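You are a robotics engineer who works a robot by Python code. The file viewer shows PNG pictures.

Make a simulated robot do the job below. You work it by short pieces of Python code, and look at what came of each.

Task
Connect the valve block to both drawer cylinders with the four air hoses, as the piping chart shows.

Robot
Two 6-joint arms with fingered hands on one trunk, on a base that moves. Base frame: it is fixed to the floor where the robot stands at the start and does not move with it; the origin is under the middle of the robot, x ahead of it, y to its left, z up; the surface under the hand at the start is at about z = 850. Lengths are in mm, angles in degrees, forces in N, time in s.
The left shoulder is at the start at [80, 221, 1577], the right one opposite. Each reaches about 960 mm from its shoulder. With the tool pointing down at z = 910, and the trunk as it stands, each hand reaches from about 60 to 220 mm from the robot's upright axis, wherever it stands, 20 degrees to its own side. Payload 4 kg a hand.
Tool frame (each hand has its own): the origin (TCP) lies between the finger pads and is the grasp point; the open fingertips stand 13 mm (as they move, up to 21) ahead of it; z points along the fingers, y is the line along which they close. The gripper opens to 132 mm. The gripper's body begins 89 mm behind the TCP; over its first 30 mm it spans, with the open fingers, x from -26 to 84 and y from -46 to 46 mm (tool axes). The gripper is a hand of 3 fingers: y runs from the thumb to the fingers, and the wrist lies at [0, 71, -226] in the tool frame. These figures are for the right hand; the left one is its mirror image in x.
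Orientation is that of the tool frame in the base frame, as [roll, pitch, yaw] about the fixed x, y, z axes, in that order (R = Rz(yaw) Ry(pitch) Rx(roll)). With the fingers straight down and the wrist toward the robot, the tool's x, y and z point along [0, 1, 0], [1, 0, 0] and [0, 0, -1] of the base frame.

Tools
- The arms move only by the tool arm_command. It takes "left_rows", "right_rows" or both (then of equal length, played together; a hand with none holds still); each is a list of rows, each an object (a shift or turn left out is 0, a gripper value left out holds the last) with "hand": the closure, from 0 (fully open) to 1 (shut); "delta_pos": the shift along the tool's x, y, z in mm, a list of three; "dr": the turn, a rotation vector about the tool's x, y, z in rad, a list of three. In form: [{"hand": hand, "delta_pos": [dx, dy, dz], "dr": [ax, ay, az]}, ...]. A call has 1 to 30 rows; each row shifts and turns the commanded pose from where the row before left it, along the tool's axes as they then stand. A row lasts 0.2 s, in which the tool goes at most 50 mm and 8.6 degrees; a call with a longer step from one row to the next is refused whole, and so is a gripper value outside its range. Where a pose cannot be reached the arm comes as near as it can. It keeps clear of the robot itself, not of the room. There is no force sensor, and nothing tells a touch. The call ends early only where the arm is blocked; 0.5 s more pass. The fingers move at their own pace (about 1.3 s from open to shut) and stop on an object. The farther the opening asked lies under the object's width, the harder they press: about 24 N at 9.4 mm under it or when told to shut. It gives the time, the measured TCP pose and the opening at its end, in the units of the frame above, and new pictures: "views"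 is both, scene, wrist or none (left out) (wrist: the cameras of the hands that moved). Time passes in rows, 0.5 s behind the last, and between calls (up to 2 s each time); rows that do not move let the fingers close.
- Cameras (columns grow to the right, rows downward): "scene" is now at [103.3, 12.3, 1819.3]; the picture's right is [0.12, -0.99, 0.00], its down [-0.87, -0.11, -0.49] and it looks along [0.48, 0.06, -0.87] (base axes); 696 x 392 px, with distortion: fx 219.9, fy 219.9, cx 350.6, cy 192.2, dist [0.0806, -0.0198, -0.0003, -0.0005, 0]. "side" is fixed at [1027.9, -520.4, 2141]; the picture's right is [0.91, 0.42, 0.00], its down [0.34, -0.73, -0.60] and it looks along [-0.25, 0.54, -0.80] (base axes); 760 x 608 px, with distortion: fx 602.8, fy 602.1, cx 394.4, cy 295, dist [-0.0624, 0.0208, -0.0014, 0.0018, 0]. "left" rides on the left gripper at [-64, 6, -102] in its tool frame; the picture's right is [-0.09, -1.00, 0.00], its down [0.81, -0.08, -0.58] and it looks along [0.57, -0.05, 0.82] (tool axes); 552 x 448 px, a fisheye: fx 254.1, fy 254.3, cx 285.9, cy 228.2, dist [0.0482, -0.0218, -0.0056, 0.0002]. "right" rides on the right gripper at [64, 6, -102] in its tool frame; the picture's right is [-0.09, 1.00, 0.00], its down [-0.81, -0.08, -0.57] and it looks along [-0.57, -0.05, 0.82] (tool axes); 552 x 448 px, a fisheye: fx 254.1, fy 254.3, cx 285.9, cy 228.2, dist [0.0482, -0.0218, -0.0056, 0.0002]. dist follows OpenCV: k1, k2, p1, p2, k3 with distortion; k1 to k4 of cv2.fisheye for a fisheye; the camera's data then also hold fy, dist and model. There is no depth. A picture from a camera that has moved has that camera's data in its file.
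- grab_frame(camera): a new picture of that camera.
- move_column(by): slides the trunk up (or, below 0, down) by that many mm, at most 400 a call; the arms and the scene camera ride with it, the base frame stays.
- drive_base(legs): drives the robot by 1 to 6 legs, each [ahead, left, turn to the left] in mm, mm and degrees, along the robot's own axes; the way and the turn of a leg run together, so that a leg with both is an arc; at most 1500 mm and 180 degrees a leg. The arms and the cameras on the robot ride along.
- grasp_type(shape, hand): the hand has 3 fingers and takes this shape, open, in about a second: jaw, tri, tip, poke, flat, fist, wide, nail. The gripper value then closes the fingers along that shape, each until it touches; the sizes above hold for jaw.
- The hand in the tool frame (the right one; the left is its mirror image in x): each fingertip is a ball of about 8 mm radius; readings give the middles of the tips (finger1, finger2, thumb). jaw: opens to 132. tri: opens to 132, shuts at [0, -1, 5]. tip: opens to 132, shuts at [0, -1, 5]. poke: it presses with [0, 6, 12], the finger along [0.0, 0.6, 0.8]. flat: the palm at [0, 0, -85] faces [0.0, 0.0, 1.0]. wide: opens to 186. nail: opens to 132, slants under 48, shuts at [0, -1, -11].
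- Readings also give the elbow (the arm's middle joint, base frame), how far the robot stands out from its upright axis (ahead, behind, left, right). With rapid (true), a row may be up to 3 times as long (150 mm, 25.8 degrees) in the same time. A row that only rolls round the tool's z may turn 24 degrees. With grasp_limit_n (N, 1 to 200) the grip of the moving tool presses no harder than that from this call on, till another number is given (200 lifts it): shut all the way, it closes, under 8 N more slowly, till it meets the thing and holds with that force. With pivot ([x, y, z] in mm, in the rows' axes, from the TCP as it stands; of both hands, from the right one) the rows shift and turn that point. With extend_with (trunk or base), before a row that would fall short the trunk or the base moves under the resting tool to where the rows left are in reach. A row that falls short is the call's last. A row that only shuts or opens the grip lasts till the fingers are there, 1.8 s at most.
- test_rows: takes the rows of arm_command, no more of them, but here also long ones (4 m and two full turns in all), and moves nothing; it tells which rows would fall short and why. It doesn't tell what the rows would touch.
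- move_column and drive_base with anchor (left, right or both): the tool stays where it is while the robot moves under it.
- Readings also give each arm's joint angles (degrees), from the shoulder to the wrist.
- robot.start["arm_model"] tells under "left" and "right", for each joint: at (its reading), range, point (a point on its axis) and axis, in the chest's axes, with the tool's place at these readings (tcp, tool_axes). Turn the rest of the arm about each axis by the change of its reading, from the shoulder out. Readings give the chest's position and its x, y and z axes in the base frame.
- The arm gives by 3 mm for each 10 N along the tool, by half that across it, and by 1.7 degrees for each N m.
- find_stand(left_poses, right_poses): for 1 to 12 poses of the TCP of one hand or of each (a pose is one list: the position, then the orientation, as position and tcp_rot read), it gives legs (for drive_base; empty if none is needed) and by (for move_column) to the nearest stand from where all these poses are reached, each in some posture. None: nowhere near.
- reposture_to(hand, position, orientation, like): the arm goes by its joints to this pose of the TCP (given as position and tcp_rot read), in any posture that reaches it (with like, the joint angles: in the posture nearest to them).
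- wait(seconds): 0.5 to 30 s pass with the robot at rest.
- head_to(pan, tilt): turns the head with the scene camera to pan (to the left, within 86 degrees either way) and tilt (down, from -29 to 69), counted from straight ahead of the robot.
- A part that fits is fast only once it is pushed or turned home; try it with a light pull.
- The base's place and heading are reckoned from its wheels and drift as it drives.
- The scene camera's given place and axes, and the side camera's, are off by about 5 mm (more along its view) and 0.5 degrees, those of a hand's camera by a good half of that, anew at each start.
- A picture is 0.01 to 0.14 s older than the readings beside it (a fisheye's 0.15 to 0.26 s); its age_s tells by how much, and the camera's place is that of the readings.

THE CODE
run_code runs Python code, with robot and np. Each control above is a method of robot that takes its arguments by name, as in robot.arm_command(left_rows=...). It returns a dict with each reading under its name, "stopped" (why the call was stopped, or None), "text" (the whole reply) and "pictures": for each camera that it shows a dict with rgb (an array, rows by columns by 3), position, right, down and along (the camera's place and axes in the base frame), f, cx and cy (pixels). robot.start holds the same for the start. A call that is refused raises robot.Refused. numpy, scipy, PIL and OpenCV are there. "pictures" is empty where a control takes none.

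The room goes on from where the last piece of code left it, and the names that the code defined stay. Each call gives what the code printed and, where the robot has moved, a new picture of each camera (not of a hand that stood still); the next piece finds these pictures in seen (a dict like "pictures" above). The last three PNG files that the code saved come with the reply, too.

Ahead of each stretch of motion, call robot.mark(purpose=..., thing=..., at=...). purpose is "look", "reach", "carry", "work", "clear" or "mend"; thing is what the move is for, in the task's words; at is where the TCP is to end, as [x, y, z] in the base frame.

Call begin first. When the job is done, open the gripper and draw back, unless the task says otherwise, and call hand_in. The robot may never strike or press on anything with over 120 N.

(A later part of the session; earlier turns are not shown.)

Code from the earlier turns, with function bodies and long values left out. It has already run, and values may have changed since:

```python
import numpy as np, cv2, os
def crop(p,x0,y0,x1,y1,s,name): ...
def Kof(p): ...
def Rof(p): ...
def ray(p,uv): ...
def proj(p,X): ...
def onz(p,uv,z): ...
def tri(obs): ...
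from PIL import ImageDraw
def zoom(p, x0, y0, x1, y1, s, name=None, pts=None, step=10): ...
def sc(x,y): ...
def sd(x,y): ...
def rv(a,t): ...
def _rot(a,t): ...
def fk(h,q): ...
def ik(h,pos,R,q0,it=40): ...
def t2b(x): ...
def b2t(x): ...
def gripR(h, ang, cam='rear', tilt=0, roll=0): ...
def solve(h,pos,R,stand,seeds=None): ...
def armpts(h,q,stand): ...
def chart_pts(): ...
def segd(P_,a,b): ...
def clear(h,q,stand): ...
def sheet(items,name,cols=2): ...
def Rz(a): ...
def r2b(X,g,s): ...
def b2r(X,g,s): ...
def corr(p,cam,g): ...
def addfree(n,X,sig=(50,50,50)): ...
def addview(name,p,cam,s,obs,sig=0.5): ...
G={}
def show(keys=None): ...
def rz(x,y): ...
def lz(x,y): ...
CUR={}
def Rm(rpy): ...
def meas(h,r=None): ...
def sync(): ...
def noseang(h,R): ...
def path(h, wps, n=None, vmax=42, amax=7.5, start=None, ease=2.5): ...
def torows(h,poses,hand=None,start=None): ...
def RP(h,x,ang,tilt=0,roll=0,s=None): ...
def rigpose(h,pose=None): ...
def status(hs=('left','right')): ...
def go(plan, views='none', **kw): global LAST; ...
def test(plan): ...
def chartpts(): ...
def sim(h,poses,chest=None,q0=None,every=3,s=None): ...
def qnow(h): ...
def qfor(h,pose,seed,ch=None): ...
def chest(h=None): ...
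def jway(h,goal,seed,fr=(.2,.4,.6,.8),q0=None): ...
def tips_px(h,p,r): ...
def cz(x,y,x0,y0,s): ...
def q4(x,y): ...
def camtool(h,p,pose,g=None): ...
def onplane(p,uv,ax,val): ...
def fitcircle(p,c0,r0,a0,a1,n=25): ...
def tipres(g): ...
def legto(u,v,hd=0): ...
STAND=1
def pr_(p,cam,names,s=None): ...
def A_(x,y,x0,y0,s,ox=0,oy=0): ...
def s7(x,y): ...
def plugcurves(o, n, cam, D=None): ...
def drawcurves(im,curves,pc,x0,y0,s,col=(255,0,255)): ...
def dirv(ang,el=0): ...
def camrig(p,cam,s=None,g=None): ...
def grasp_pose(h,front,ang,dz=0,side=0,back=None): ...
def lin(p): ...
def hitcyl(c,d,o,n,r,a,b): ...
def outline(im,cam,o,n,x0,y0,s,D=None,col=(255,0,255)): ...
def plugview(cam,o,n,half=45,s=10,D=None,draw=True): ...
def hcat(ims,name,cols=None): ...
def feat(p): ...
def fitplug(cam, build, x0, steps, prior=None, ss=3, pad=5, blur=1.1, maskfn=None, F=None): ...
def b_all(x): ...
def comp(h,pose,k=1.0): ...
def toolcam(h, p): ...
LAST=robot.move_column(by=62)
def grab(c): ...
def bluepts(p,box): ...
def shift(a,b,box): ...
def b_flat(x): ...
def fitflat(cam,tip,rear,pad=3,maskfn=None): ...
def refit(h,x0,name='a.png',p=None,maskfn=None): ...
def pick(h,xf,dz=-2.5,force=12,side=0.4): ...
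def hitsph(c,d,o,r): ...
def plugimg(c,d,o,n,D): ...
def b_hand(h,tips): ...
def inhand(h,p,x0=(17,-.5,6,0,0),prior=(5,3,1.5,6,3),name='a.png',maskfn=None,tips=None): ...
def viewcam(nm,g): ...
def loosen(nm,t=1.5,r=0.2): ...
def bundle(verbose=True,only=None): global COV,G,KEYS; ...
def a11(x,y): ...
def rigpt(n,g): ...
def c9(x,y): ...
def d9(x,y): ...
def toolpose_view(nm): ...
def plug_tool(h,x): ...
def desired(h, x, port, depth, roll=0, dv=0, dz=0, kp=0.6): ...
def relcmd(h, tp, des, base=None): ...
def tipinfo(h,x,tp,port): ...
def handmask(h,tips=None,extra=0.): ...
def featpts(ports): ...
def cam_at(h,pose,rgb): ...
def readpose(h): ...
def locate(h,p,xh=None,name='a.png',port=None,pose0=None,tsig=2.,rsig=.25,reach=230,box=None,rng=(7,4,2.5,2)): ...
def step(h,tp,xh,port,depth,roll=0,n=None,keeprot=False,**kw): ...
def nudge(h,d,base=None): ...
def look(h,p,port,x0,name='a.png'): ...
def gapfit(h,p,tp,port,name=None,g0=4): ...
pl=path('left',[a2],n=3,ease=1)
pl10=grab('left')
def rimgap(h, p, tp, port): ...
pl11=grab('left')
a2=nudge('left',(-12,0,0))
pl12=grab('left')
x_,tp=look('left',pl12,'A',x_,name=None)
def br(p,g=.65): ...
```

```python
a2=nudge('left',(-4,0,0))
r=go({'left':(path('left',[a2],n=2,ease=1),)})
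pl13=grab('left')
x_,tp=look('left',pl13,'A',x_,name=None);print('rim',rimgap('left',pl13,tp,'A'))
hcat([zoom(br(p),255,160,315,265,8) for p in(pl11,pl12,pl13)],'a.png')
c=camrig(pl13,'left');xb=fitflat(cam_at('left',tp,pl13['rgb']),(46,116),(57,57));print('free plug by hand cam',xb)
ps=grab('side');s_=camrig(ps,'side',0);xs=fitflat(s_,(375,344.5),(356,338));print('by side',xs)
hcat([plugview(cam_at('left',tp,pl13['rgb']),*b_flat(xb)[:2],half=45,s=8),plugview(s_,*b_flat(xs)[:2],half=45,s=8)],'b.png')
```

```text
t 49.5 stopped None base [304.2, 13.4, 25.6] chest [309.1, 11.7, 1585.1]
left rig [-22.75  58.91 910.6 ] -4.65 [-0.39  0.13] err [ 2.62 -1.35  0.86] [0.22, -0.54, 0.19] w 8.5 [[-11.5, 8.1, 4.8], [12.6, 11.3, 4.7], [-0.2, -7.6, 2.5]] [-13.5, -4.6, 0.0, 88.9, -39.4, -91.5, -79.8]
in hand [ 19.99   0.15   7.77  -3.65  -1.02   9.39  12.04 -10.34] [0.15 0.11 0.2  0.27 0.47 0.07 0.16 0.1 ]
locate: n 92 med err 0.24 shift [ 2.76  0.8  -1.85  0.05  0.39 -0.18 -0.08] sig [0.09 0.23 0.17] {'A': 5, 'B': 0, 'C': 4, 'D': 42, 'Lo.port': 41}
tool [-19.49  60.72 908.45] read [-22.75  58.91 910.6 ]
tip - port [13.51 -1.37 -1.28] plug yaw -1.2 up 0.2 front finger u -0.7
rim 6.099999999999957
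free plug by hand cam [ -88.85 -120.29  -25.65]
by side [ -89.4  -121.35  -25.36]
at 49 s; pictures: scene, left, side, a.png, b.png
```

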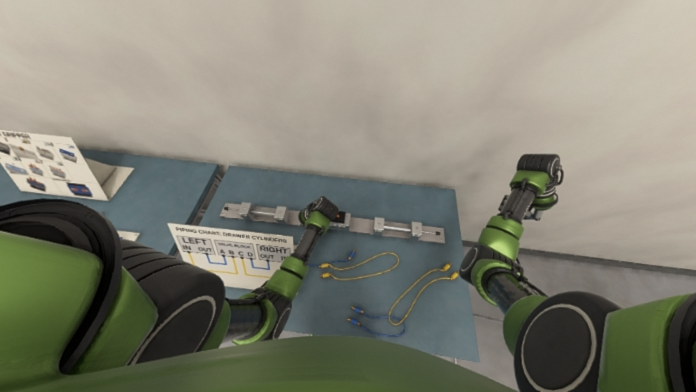

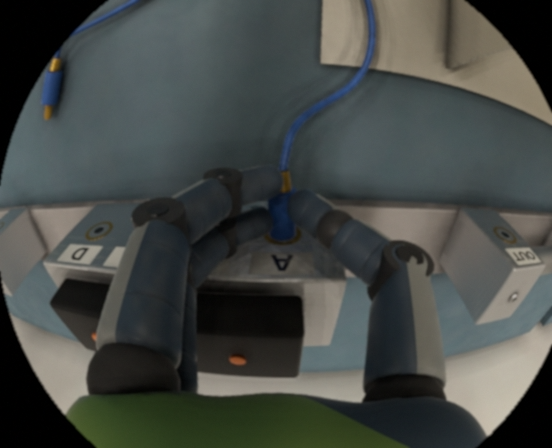

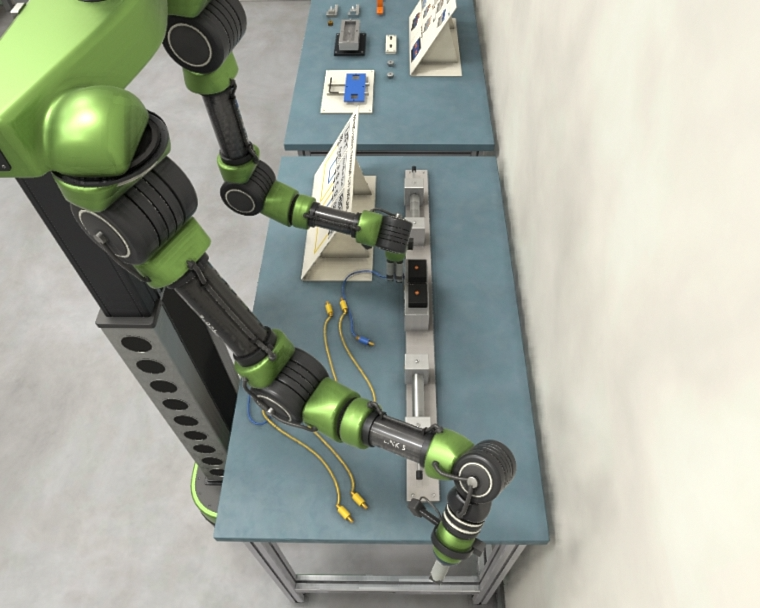

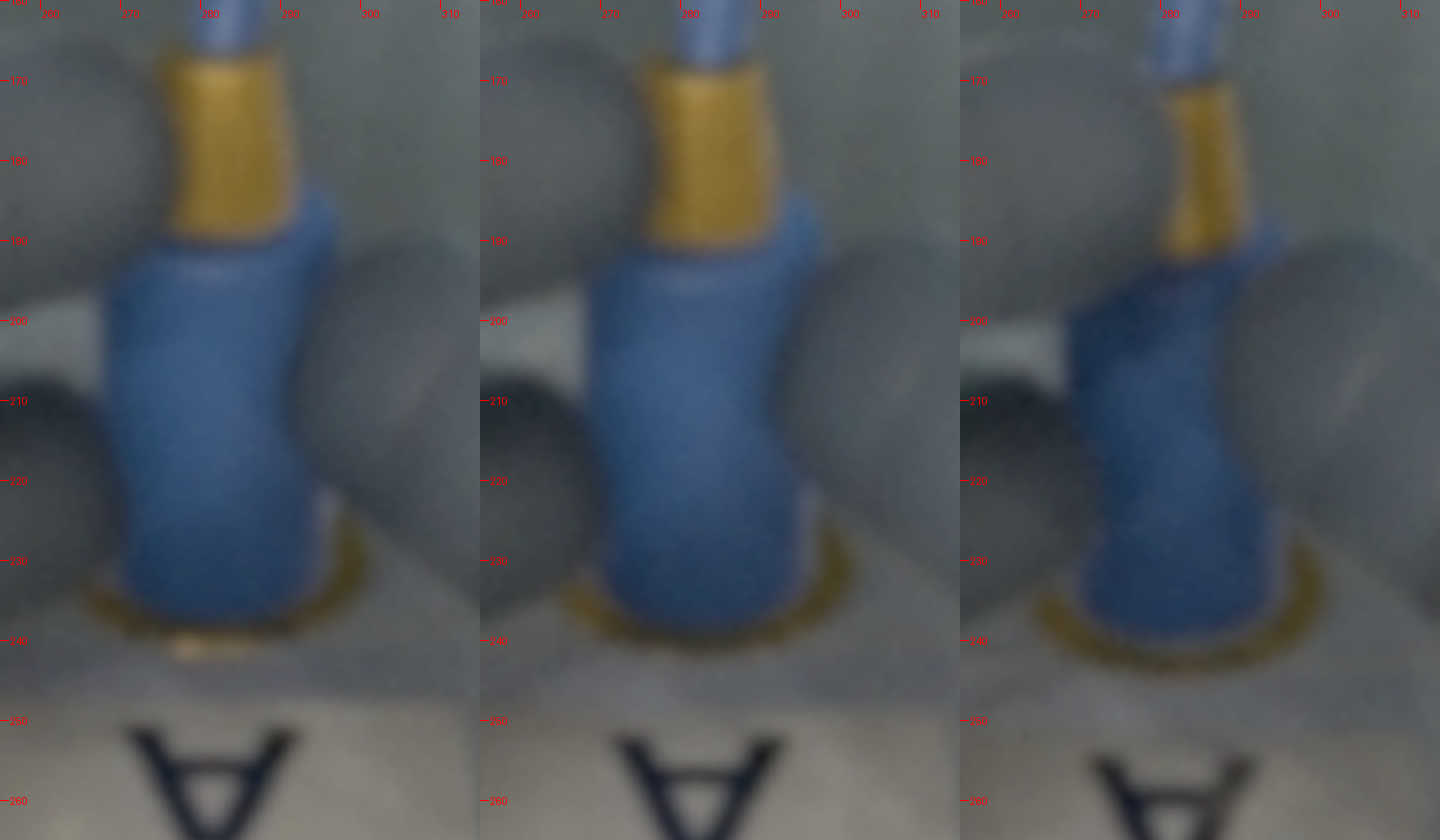

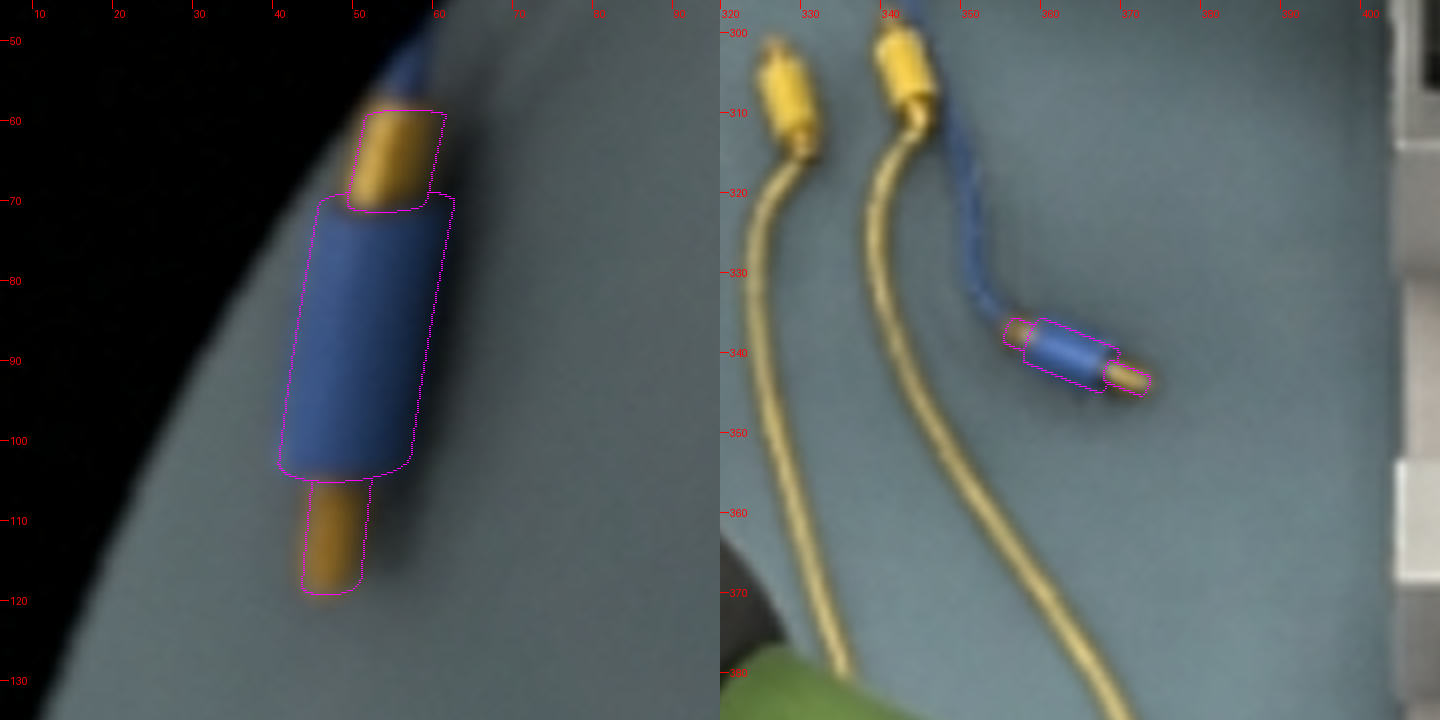

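```python
robot.mark(purpose='clear',thing='plug in port A',at=[float(x) for x in CUR['left'][0]])
r=go({'left':([CUR['left']],0.79)})
pl14=grab('left')
tp=locate('left',pl14,x_,port='A',name='b.png');print(tp[0],'rim',rimgap('left',pl14,tp,'A'));gapfit('left',pl14,tp,'A','a.png',g0=0.5)
```

```text
t 50.8 stopped None base [304.3, 13.5, 25.6] chest [309.5, 12.2, 1584.9]
left rig [-24.5   59.19 908.  ] -4.75 [-0.59  0.15] err [ 0.92 -1.85 -1.74] [0.15, -0.36, 0.09] w 28.3 [[-12.9, 21.4, 5.8], [11.9, 21.9, 5.1], [0.4, -23.1, 3.9]] [-13.6, -4.6, 0.0, 88.6, -39.4, -91.4, -79.7]
locate: n 91 med err 0.15 shift [ 1.68  0.27 -0.3   0.06  0.39 -0.05 -0.07] sig [0.1  0.1  0.17] {'A': 20, 'B': 1, 'C': 0, 'D': 29, 'Lo.port': 41}
[-22.32  60.46 907.4 ] rim 7.199999999999953
gap 0.68 dv -0.01 yaw 0.6 up -0.7 [0.13 0.07 0.19 0.44]
at 51 s; pictures: scene, left, side, b.png, a.png
```

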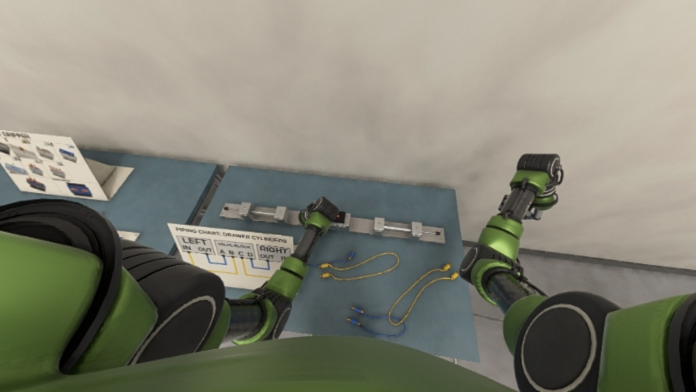

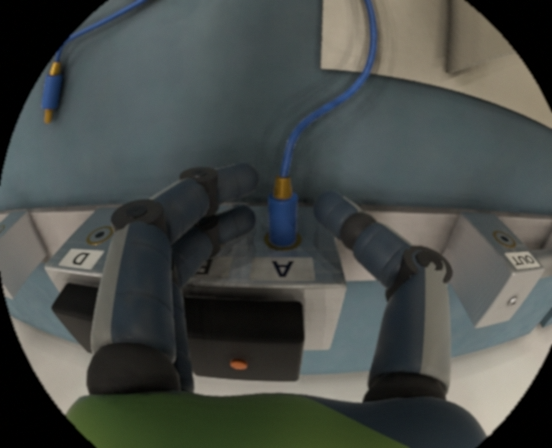

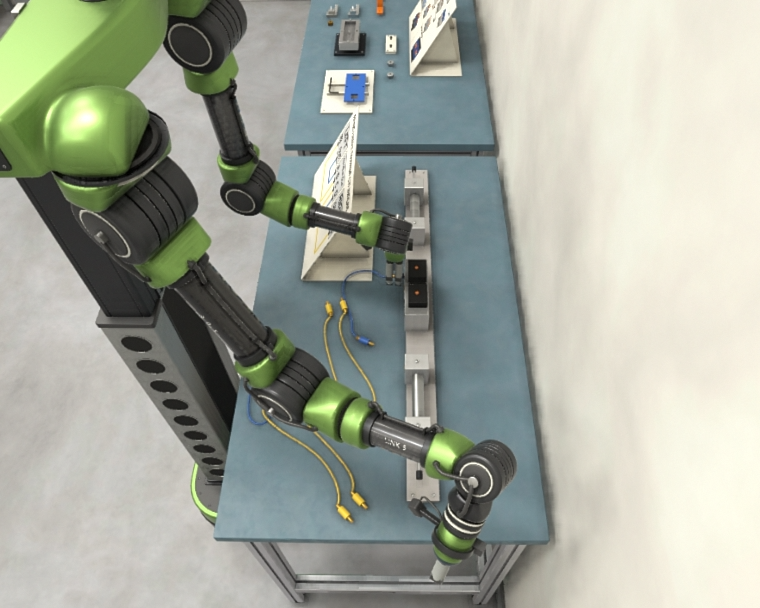

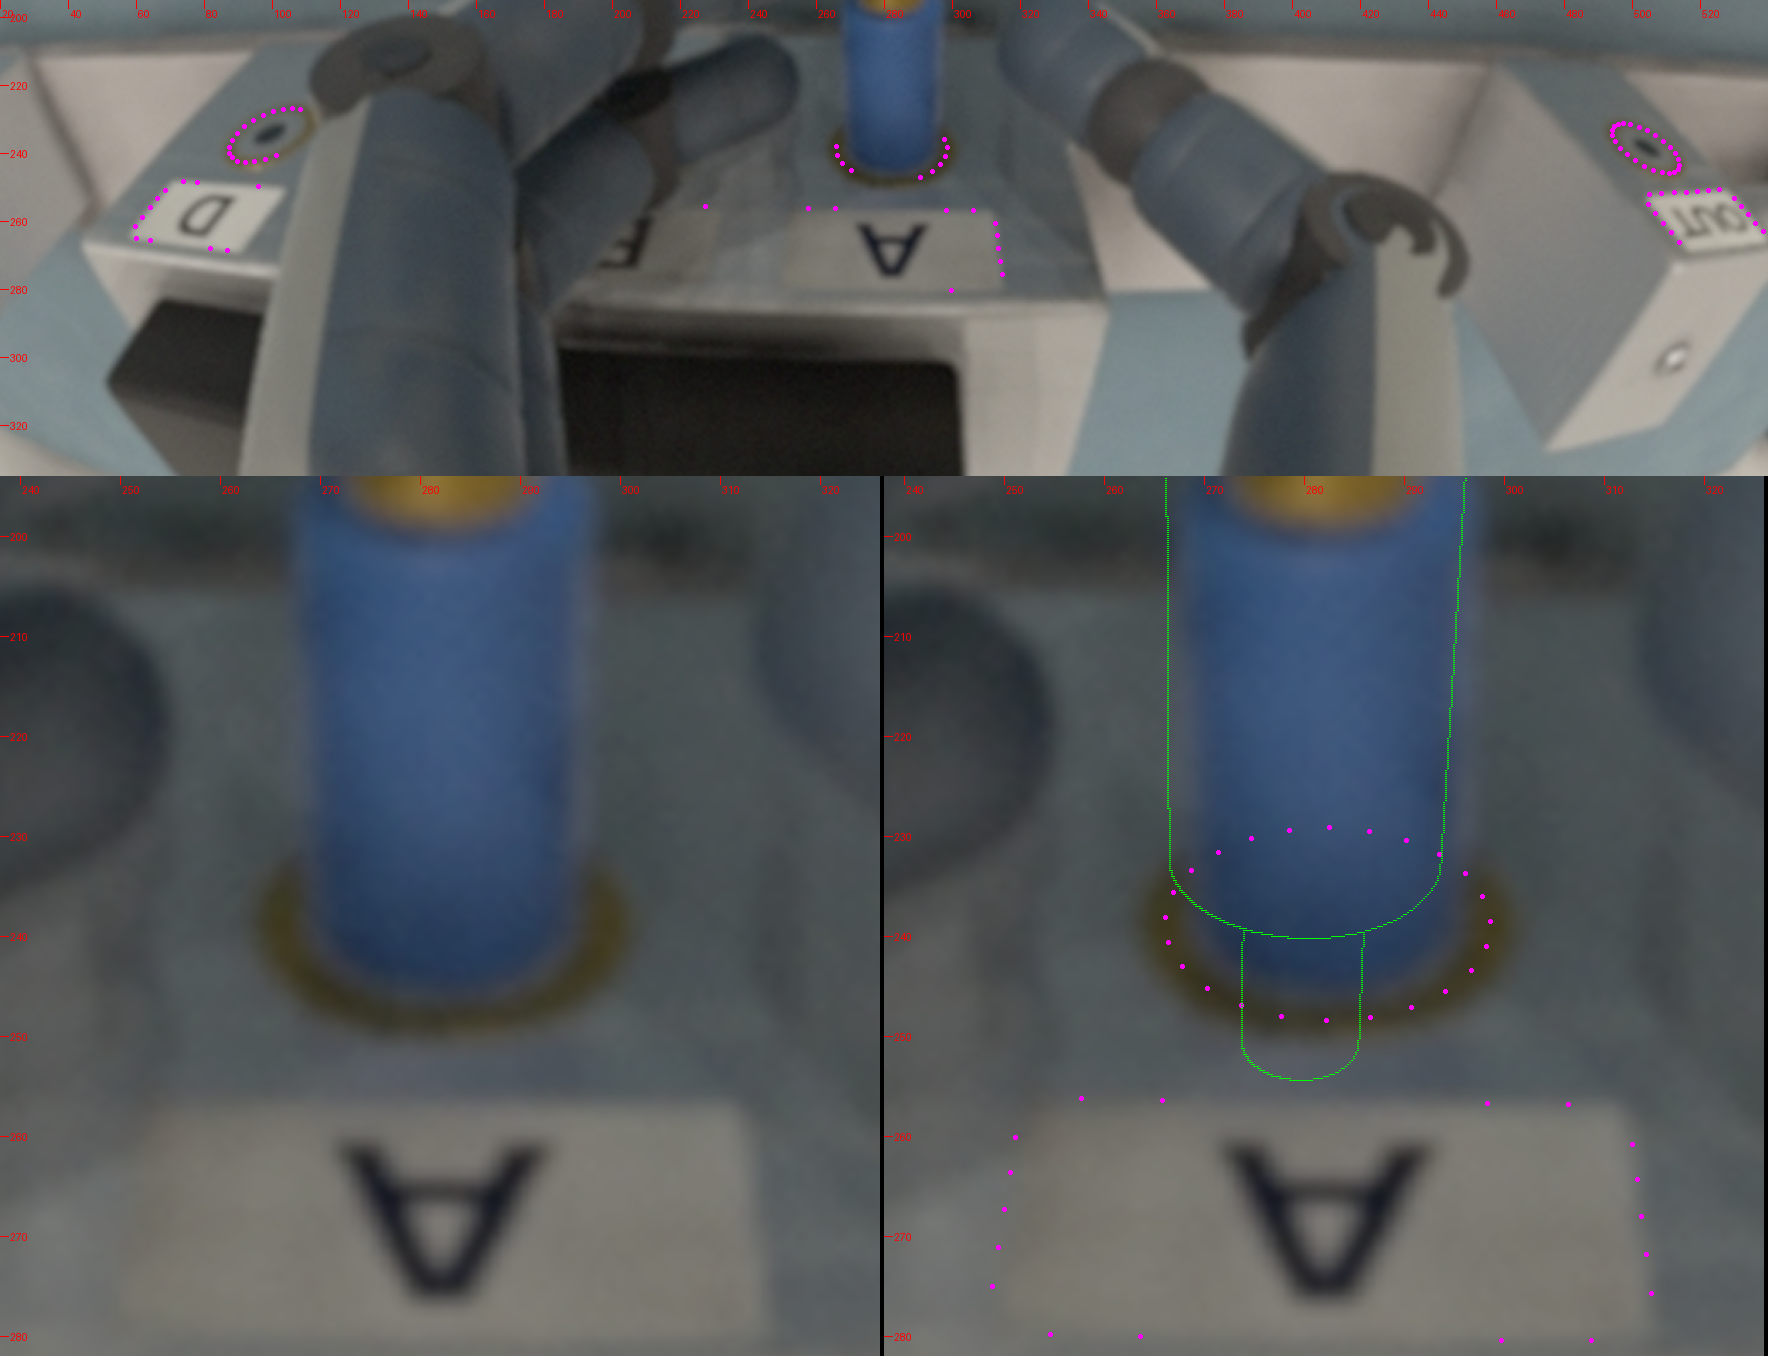

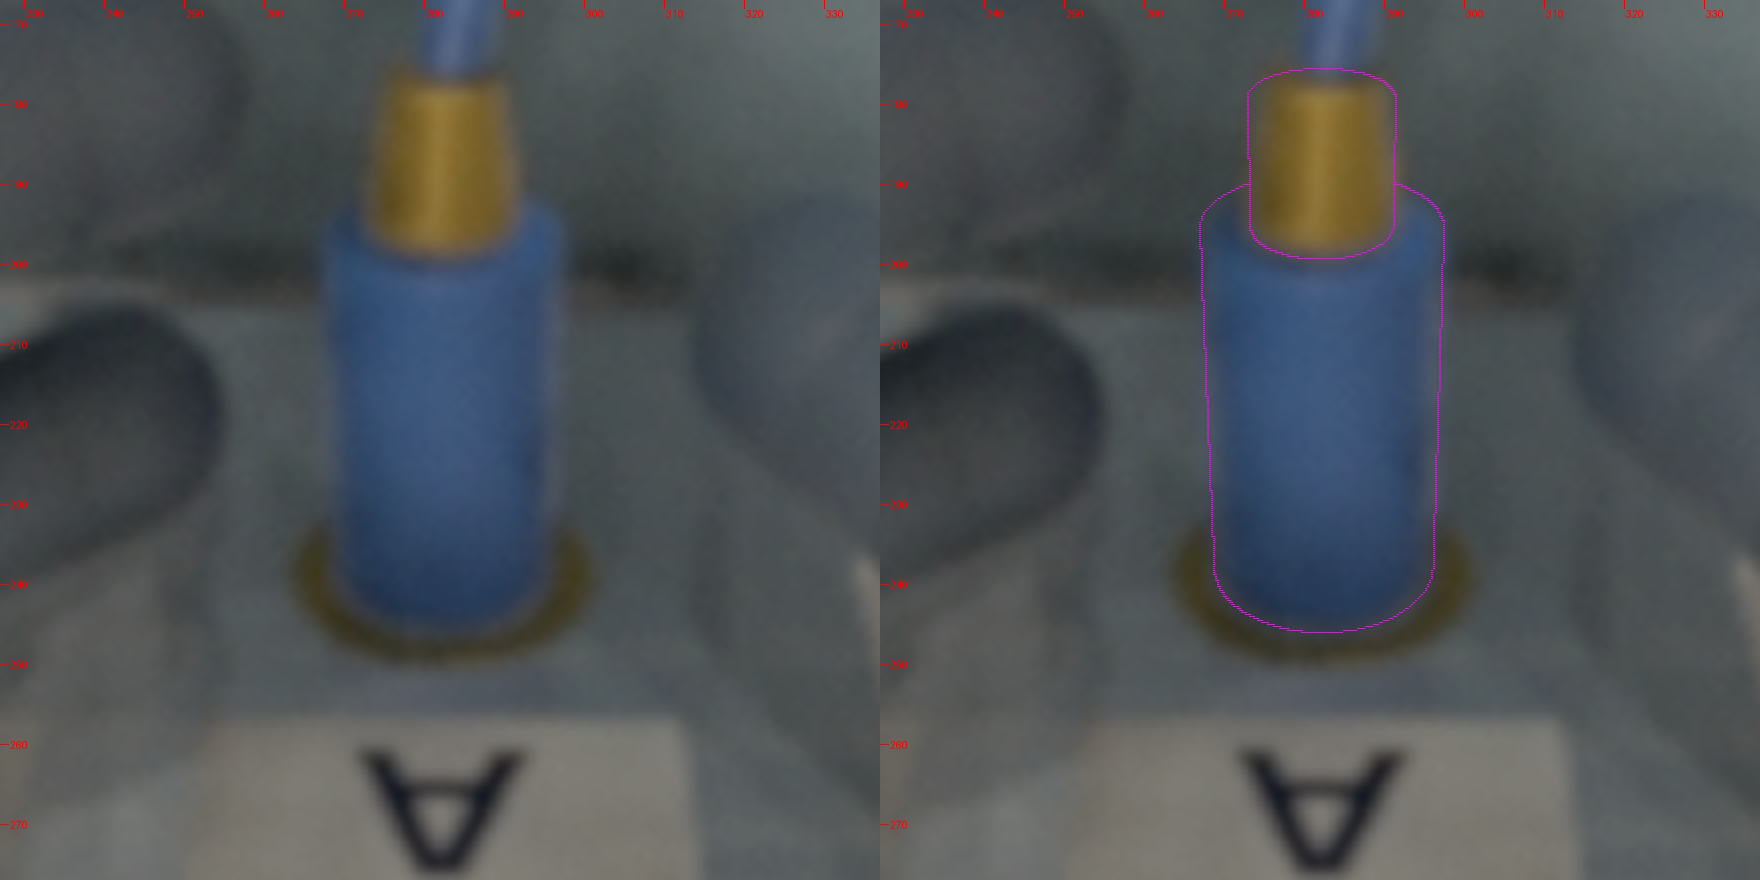

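```python
CHP=np.array([[-282+154*s,v,854+257*s] for v in np.linspace(81,503,85) for s in np.linspace(0,1,27)])
def clr(h,q,c,Rc=np.eye(3)):
    p,R,pts,axs=fk(h,q);pts=pts@Rc.T+c;axs=axs@Rc.T;p=Rc@p+c;R=Rc@R;w=pts[4];f=(w-pts[3])/np.linalg.norm(w-pts[3]);cx=64 if h=='right' else -64;C=CHP
    cl=dict(up=segd(C,pts[1],pts[2])-55,elb=segd(C,pts[2],pts[3])-55,fore=segd(C,pts[3],w-75*f)-30,wr=min(segd(C,w-70*f,w)-40,segd(C,w-30*axs[4],w+30*axs[4])-42),
            hand=min(segd(C,w,p+R@[0,0,-110])-50,segd(C,p+R@[0,0,-110],p)-45,segd(C,p+R@[cx,6,-102],p+R@[cx,6,-125])-25))
    k=min(cl,key=cl.get);return k,round(cl[k])
c1=b2r(chest('left')[0],G,1);print('chest now (rig)',c1,'base',b2r([*LAST['robot x, y, heading'][:2],0],G,1))
def ev(h,x,ang,c,roll=0,seed=(0,30,50,-35,-85,-70)):
    q,e=ik(h,np.array(x,float)-c,gripR(h,ang,'rear',0,roll),seed,60)
    return 'X' if e>.5 else f'q4={q[2]:.0f} q6={q[4]:.0f} {clr(h,q,c)}'
for ub in(-600,-620,-640):
  for vb in(0,40,80):
    c=np.array([ub,vb,1586.]);print(ub,vb)
    for roll in(0,-15):
        print('   roll',roll,[ev('left',(u,v,907),-4,c,roll) for v in(220,380) for u in(-45,-12)])
    print('   y1a',ev('left',(-159,-11,863),103,c,seed=(-25,30,40,26,-100,40)),'y1b',ev('left',(-196,-22,863),100,c,seed=(-25,30,40,26,-100,40)),'B',ev('left',(-12,20,907),-4,c),ev('left',(-12,20,907),-4,c,-15))
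print(gripR('left',0,'rear',0,-15)@[0,71,-226])
```

```text
chest now (rig) [-438.38 -149.99 1582.5 ] base [-445.04 -148.99    0.  ]
-600 0
   roll 0 ["q4=59 q6=-83 ('wr', -2)", "q4=48 q6=-80 ('wr', 21)", "q4=58 q6=-71 ('wr', -1)", "q4=47 q6=-68 ('wr', 21)"]
   roll -15 ["q4=62 q6=-79 ('wr', 7)", "q4=52 q6=-76 ('wr', 28)", "q4=55 q6=-70 ('wr', 10)", "q4=43 q6=-66 ('wr', 34)"]
   y1a q4=43 q6=-99 ('wr', 12) y1b q4=52 q6=-102 ('wr', 28) B X q4=33 q6=-78 ('fore', 52)
-600 40
   roll 0 ["q4=57 q6=-86 ('wr', -1)", "q4=46 q6=-82 ('wr', 22)", "q4=60 q6=-74 ('wr', -2)", "q4=49 q6=-72 ('wr', 20)"]
   roll -15 ["q4=62 q6=-81 ('wr', 7)", "q4=51 q6=-78 ('wr', 28)", "q4=58 q6=-72 ('wr', 9)", "q4=47 q6=-69 ('wr', 31)"]
   y1a q4=34 q6=-94 ('wr', 8) y1b q4=45 q6=-98 ('wr', 29) B X q4=12 q6=-70 ('wr', 62)
-600 80
   roll 0 ["q4=54 q6=-87 ('wr', 1)", "q4=41 q6=-83 ('wr', 25)", "q4=61 q6=-77 ('wr', -3)", "q4=50 q6=-75 ('wr', 19)"]
   roll -15 ["q4=60 q6=-83 ('wr', 8)", "q4=49 q6=-79 ('wr', 30)", "q4=61 q6=-75 ('wr', 7)", "q4=50 q6=-72 ('wr', 29)"]
   y1a X y1b q4=34 q6=-92 ('wr', 29) B X X
-620 0
   roll 0 ["q4=53 q6=-81 ('wr', 1)", "q4=40 q6=-77 ('wr', 24)", "q4=52 q6=-69 ('wr', 1)", "q4=38 q6=-66 ('wr', 25)"]
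   roll -15 ["q4=56 q6=-78 ('wr', 9)", "q4=44 q6=-74 ('wr', 31)", "q4=48 q6=-68 ('wr', 13)", "q4=32 q6=-62 ('wr', 39)"]
   y1a q4=34 q6=-96 ('wr', 14) y1b q4=46 q6=-100 ('wr', 28) B X X
-620 40
   roll 0 ["q4=51 q6=-84 ('wr', 2)", "q4=36 q6=-79 ('wr', 26)", "q4=54 q6=-73 ('wr', 0)", "q4=41 q6=-69 ('wr', 24)"]
   roll -15 ["q4=56 q6=-79 ('wr', 9)", "q4=43 q6=-75 ('wr', 32)", "q4=52 q6=-71 ('wr', 11)", "q4=38 q6=-66 ('wr', 35)"]
   y1a q4=16 q6=-87 ('wr', 13) y1b q4=37 q6=-96 ('wr', 28) B X X
-620 80
   roll 0 ["q4=47 q6=-85 ('wr', 4)", "q4=30 q6=-79 ('wr', 30)", "q4=55 q6=-76 ('wr', 0)", "q4=42 q6=-72 ('wr', 23)"]
   roll -15 ["q4=54 q6=-81 ('wr', 10)", "q4=41 q6=-76 ('wr', 33)", "q4=55 q6=-73 ('wr', 10)", "q4=42 q6=-69 ('wr', 33)"]
   y1a X y1b q4=19 q6=-87 ('wr', 28) B X X
-640 0
   roll 0 ["q4=46 q6=-79 ('wr', 4)", "q4=26 q6=-73 ('wr', 31)", "q4=44 q6=-67 ('wr', 5)", "q4=23 q6=-61 ('wr', 33)"]
   roll -15 ["q4=49 q6=-75 ('wr', 12)", "q4=33 q6=-69 ('wr', 36)", "q4=40 q6=-65 ('wr', 18)", 'X']
   y1a q4=16 q6=-89 ('wr', 17) y1b q4=39 q6=-98 ('wr', 27) B X X
-640 40
   roll 0 ["q4=43 q6=-81 ('wr', 6)", "q4=17 q6=-72 ('wr', 37)", "q4=46 q6=-71 ('wr', 4)", "q4=28 q6=-65 ('wr', 30)"]
   roll -15 ["q4=49 q6=-77 ('wr', 12)", "q4=32 q6=-71 ('wr', 37)", "q4=44 q6=-68 ('wr', 15)", "q4=23 q6=-60 ('wr', 43)"]
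   y1a X y1b q4=26 q6=-91 ('wr', 27) B X X
-640 80
   roll 0 ["q4=38 q6=-82 ('wr', 8)", 'X', "q4=47 q6=-74 ('wr', 3)", "q4=30 q6=-69 ('wr', 29)"]
   roll -15 ["q4=47 q6=-78 ('wr', 14)", "q4=28 q6=-71 ('wr', 40)", "q4=47 q6=-71 ('wr', 13)", "q4=30 q6=-64 ('wr', 39)"]
   y1a X y1b X B X X
[  0.   -10.09 236.68]
at 51 s; pictures: none, as the robot has not moved
```

```python
ps=grab('side');s_=camrig(ps,'side',0)
def armrig(h):
    c,Rc=chest(h);p,R,pts,axs=fk(h,qnow(h));return b2r(pts@Rc.T+c,G,STAND),axs@Rc.T@Rz(G[f'a{STAND}'])
ims=[]
for h,box,s in[('right',(340,400,540,540),8),('left',(270,180,420,285),10.6)]:
    pts,axs=armrig(h);w=pts[4];f=(w-pts[3])/np.linalg.norm(w-pts[3]);print(h,w,f,axs[4],'dist',np.linalg.norm(w-s_['position']))
    im=zoom(br(ps,.8),*box,s);d=ImageDraw.Draw(im)
    for t in(0,25,50,75,100,150,200):
        X=w-t*f;e=np.cross(f,X-s_['position']);e/=np.linalg.norm(e)
        for r_ in(-40,-30,-20,0,20,30,40):
            u,v=(proj(s_,X+r_*e)-box[:2])*s;d.ellipse([u-2,v-2,u+2,v+2],fill=(255,0,255) if r_ else (255,255,0))
    ims.append(im)
ims[0].save('a.png');ims[1].save('b.png')
zoom(ps,290,100,390,290,7,'c.png',pts=proj(s_,[(-128,81,1111),(-128,503,1111),(-282,81,854),(-282,503,854),(-88,81,854),(-88,503,854)]))
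```

```text
right [ 109.03 -620.33 1304.48] [ 0.86 -0.45  0.24] [-0.49 -0.59  0.64] dist 899.7627035584684
left [ -28.85  -12.15 1133.35] [ 0.97 -0.23 -0.1 ] [-0.25 -0.73 -0.63] dist 1363.2007263422993
at 51 s; pictures: a.png, b.png, c.png
```

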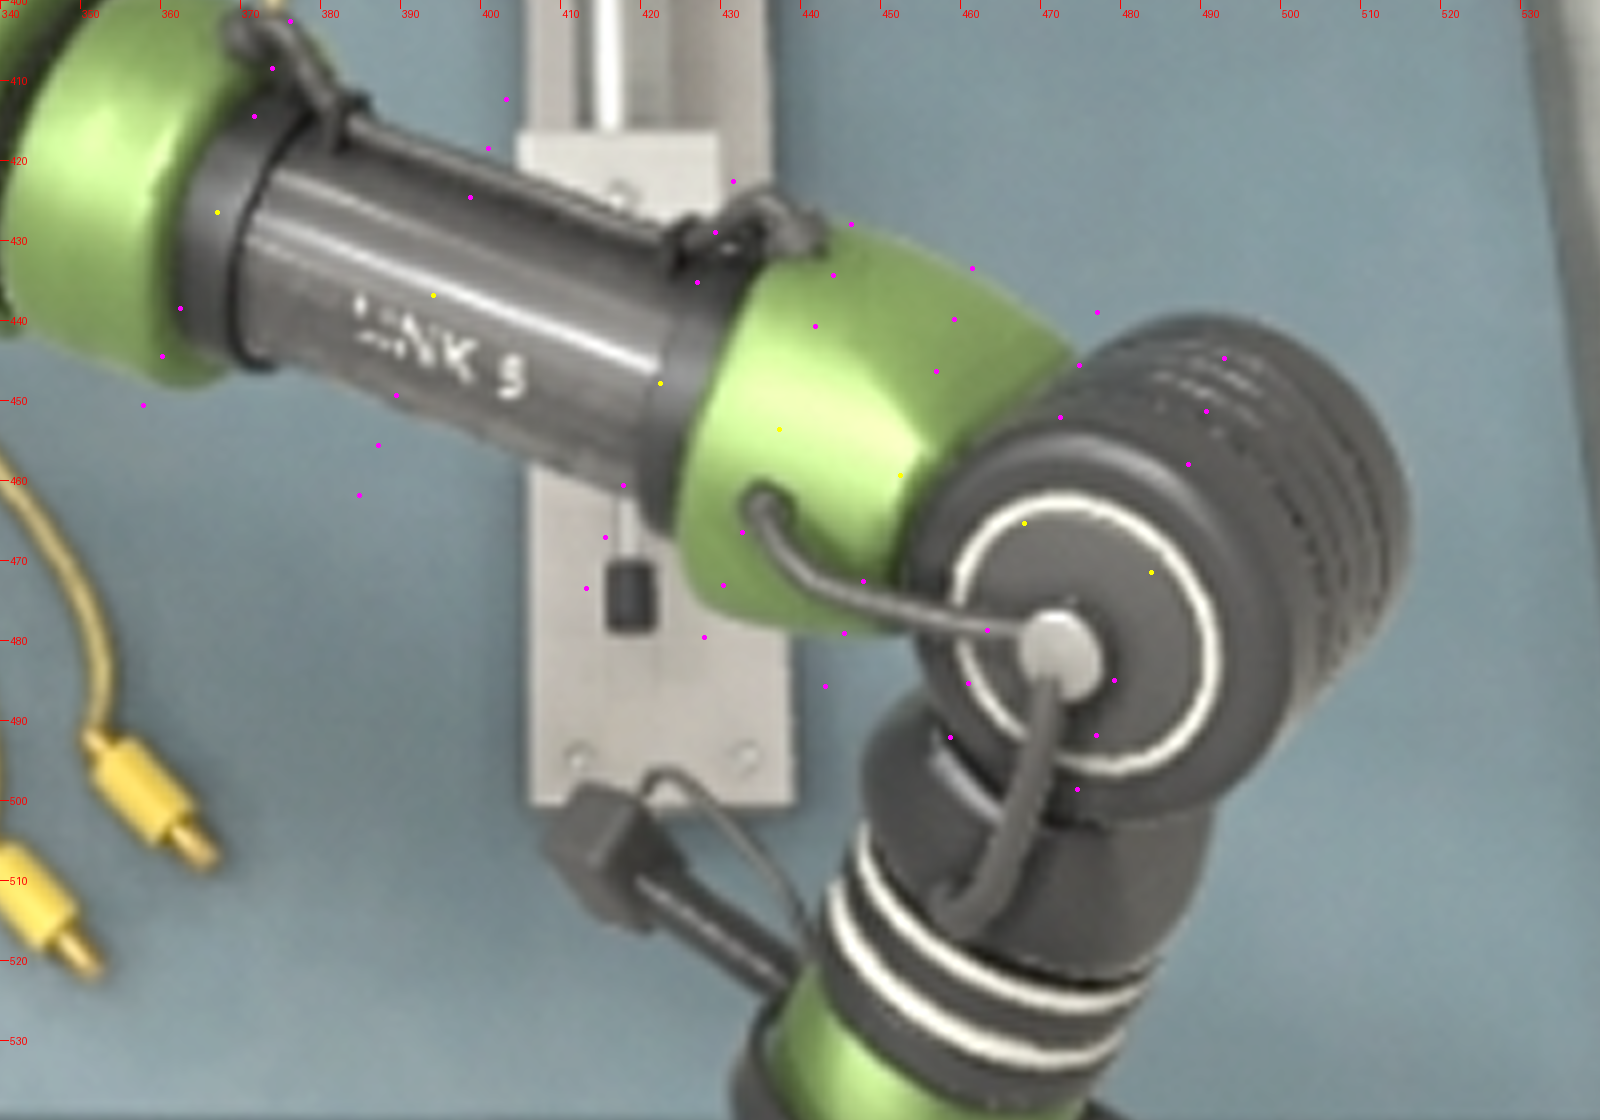

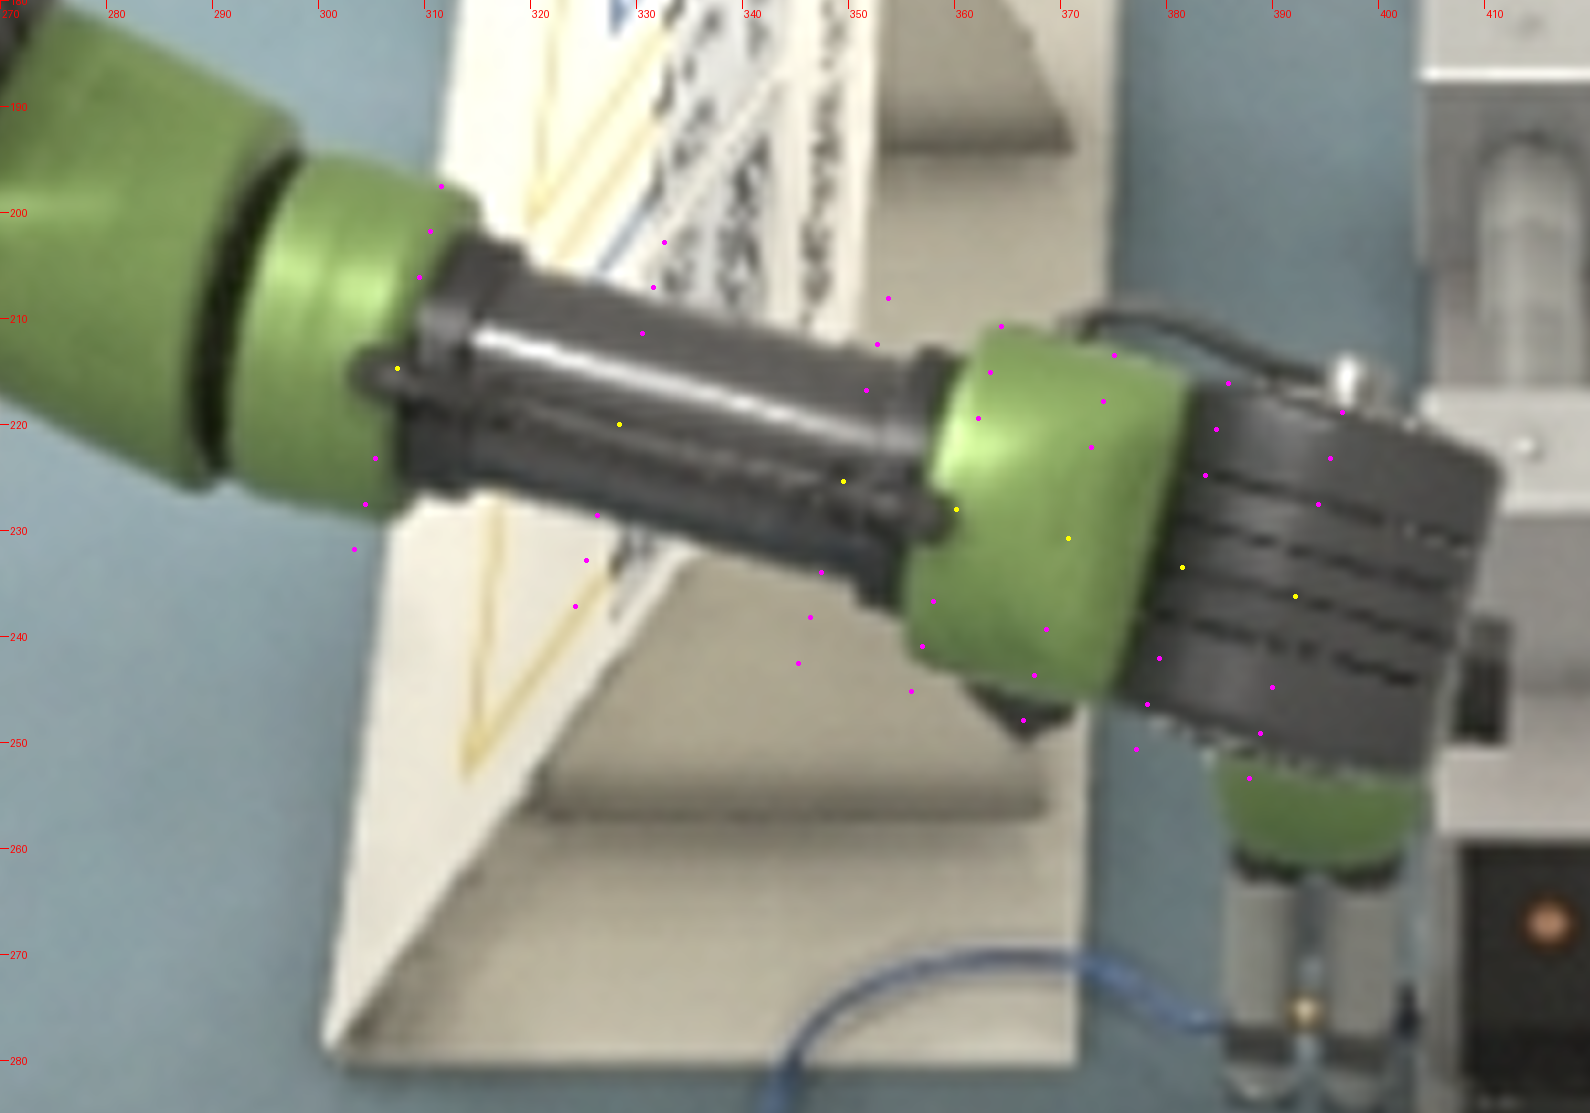

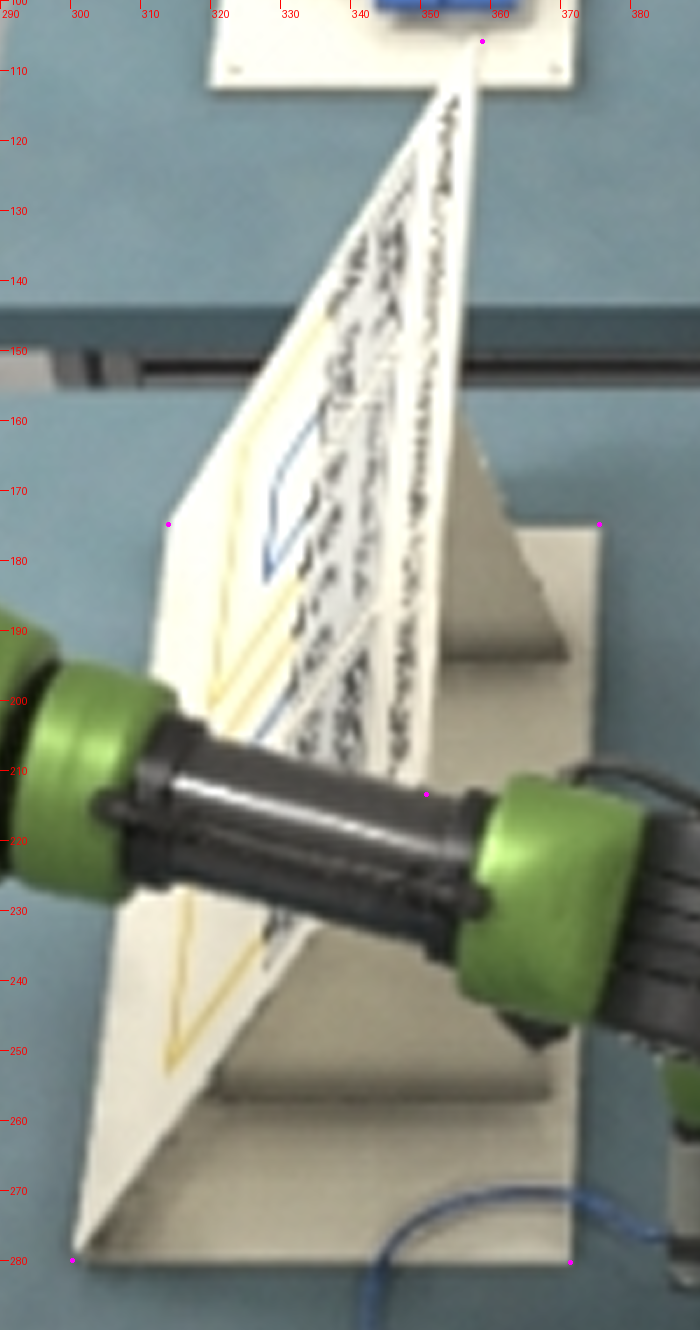

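```python
xb=np.array([-89,-120.6,-25.5])
gp=grasp_pose('left',xb[:2],xb[2],dz=32)
pl=path('left',[RP('left',(-32,55,950),-6),RP('left',(-80,-60,945),-19),gp],vmax=36,ease=2)
q=sim('left',pl+[grasp_pose('left',xb[:2],xb[2],dz=-3)],chest('left'),every=2)
t=robot.test_rows(left_rows=torows('left',pl));print(t['text'])
if 'every row is in reach' in t['text']:
    robot.mark(purpose='reach',thing='free plug of the blue air hose in port A',at=[float(x) for x in grasp_pose('left',xb[:2],xb[2],dz=-3)[0]])
    r=go({'left':(pl,[None]*3+[0.81]*(len(pl)-3))})
```

```text
0 [-25.92  61.17 921.2 ] [-13.22  -5.13  91.41 -39.37 -92.96 -81.9 ] err 0.0 chart wr 44
2 [-43.42  27.78 949.47] [-19.76  -8.25  99.26 -39.51 -96.87 -83.36] err 0.0 chart hand 36
4 [-68.48 -33.26 947.01] [ -31.67   -8.68   99.29  -38.84 -100.41  -78.31] err 0.0 chart hand 79
6 [-93.14 -89.08 927.92] [ -42.53   -7.31   94.81  -37.73 -100.78  -72.69] err 0.0 chart hand 127
8 [-104.34 -113.28  898.66] [-47.1   -5.59  88.15 -36.94 -97.72 -68.5 ] err 0.0 chart elb 129
9 [-104.34 -113.28  863.66] [-47.12  -3.96  80.4  -36.6  -92.82 -64.81] err 0.0 chart elb 124
every row is in reach
left fingertips at the last pose, as now bent (base frame): [[586.0, 170.0, 893.0], [610.0, 169.0, 893.0], [598.0, 214.0, 894.0]]
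t 53.1 stopped None base [304.3, 13.5, 25.6] chest [309.5, 11.7, 1584.9]
left rig [-104.42 -114.63  897.1 ] -25.55 [0.22 0.  ] err [ 0.51 -1.25 -1.56] [0.1, -0.2, -0.05] w 25.0 [[-12.0, 19.5, 4.9], [11.6, 20.0, 5.4], [-0.9, -20.3, 3.6]] [-47.7, -5.6, 0.0, 87.7, -37.1, -97.5, -67.6]
at 53 s; pictures: scene, left, side
```

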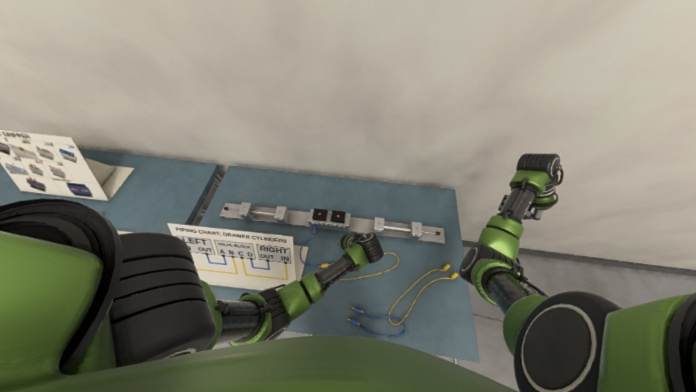

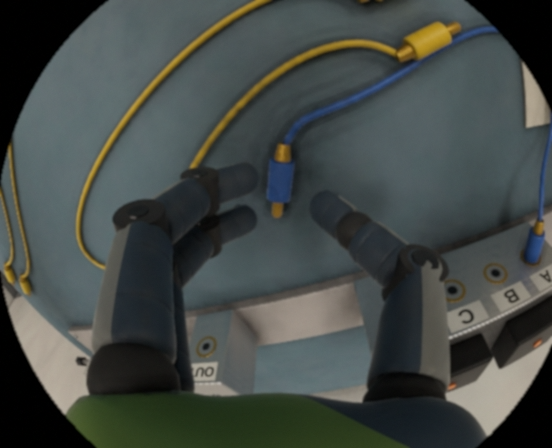

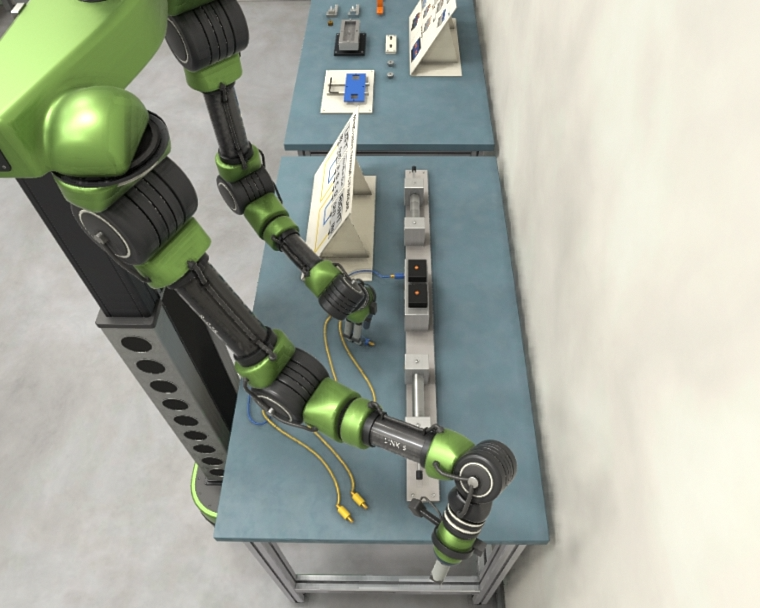

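```python
xf=refit('left',xb)
```

```text
flat [ -90.3  -122.07  -25.89] [0.03 0.03 0.09]
at 53 s; pictures: a.png
```

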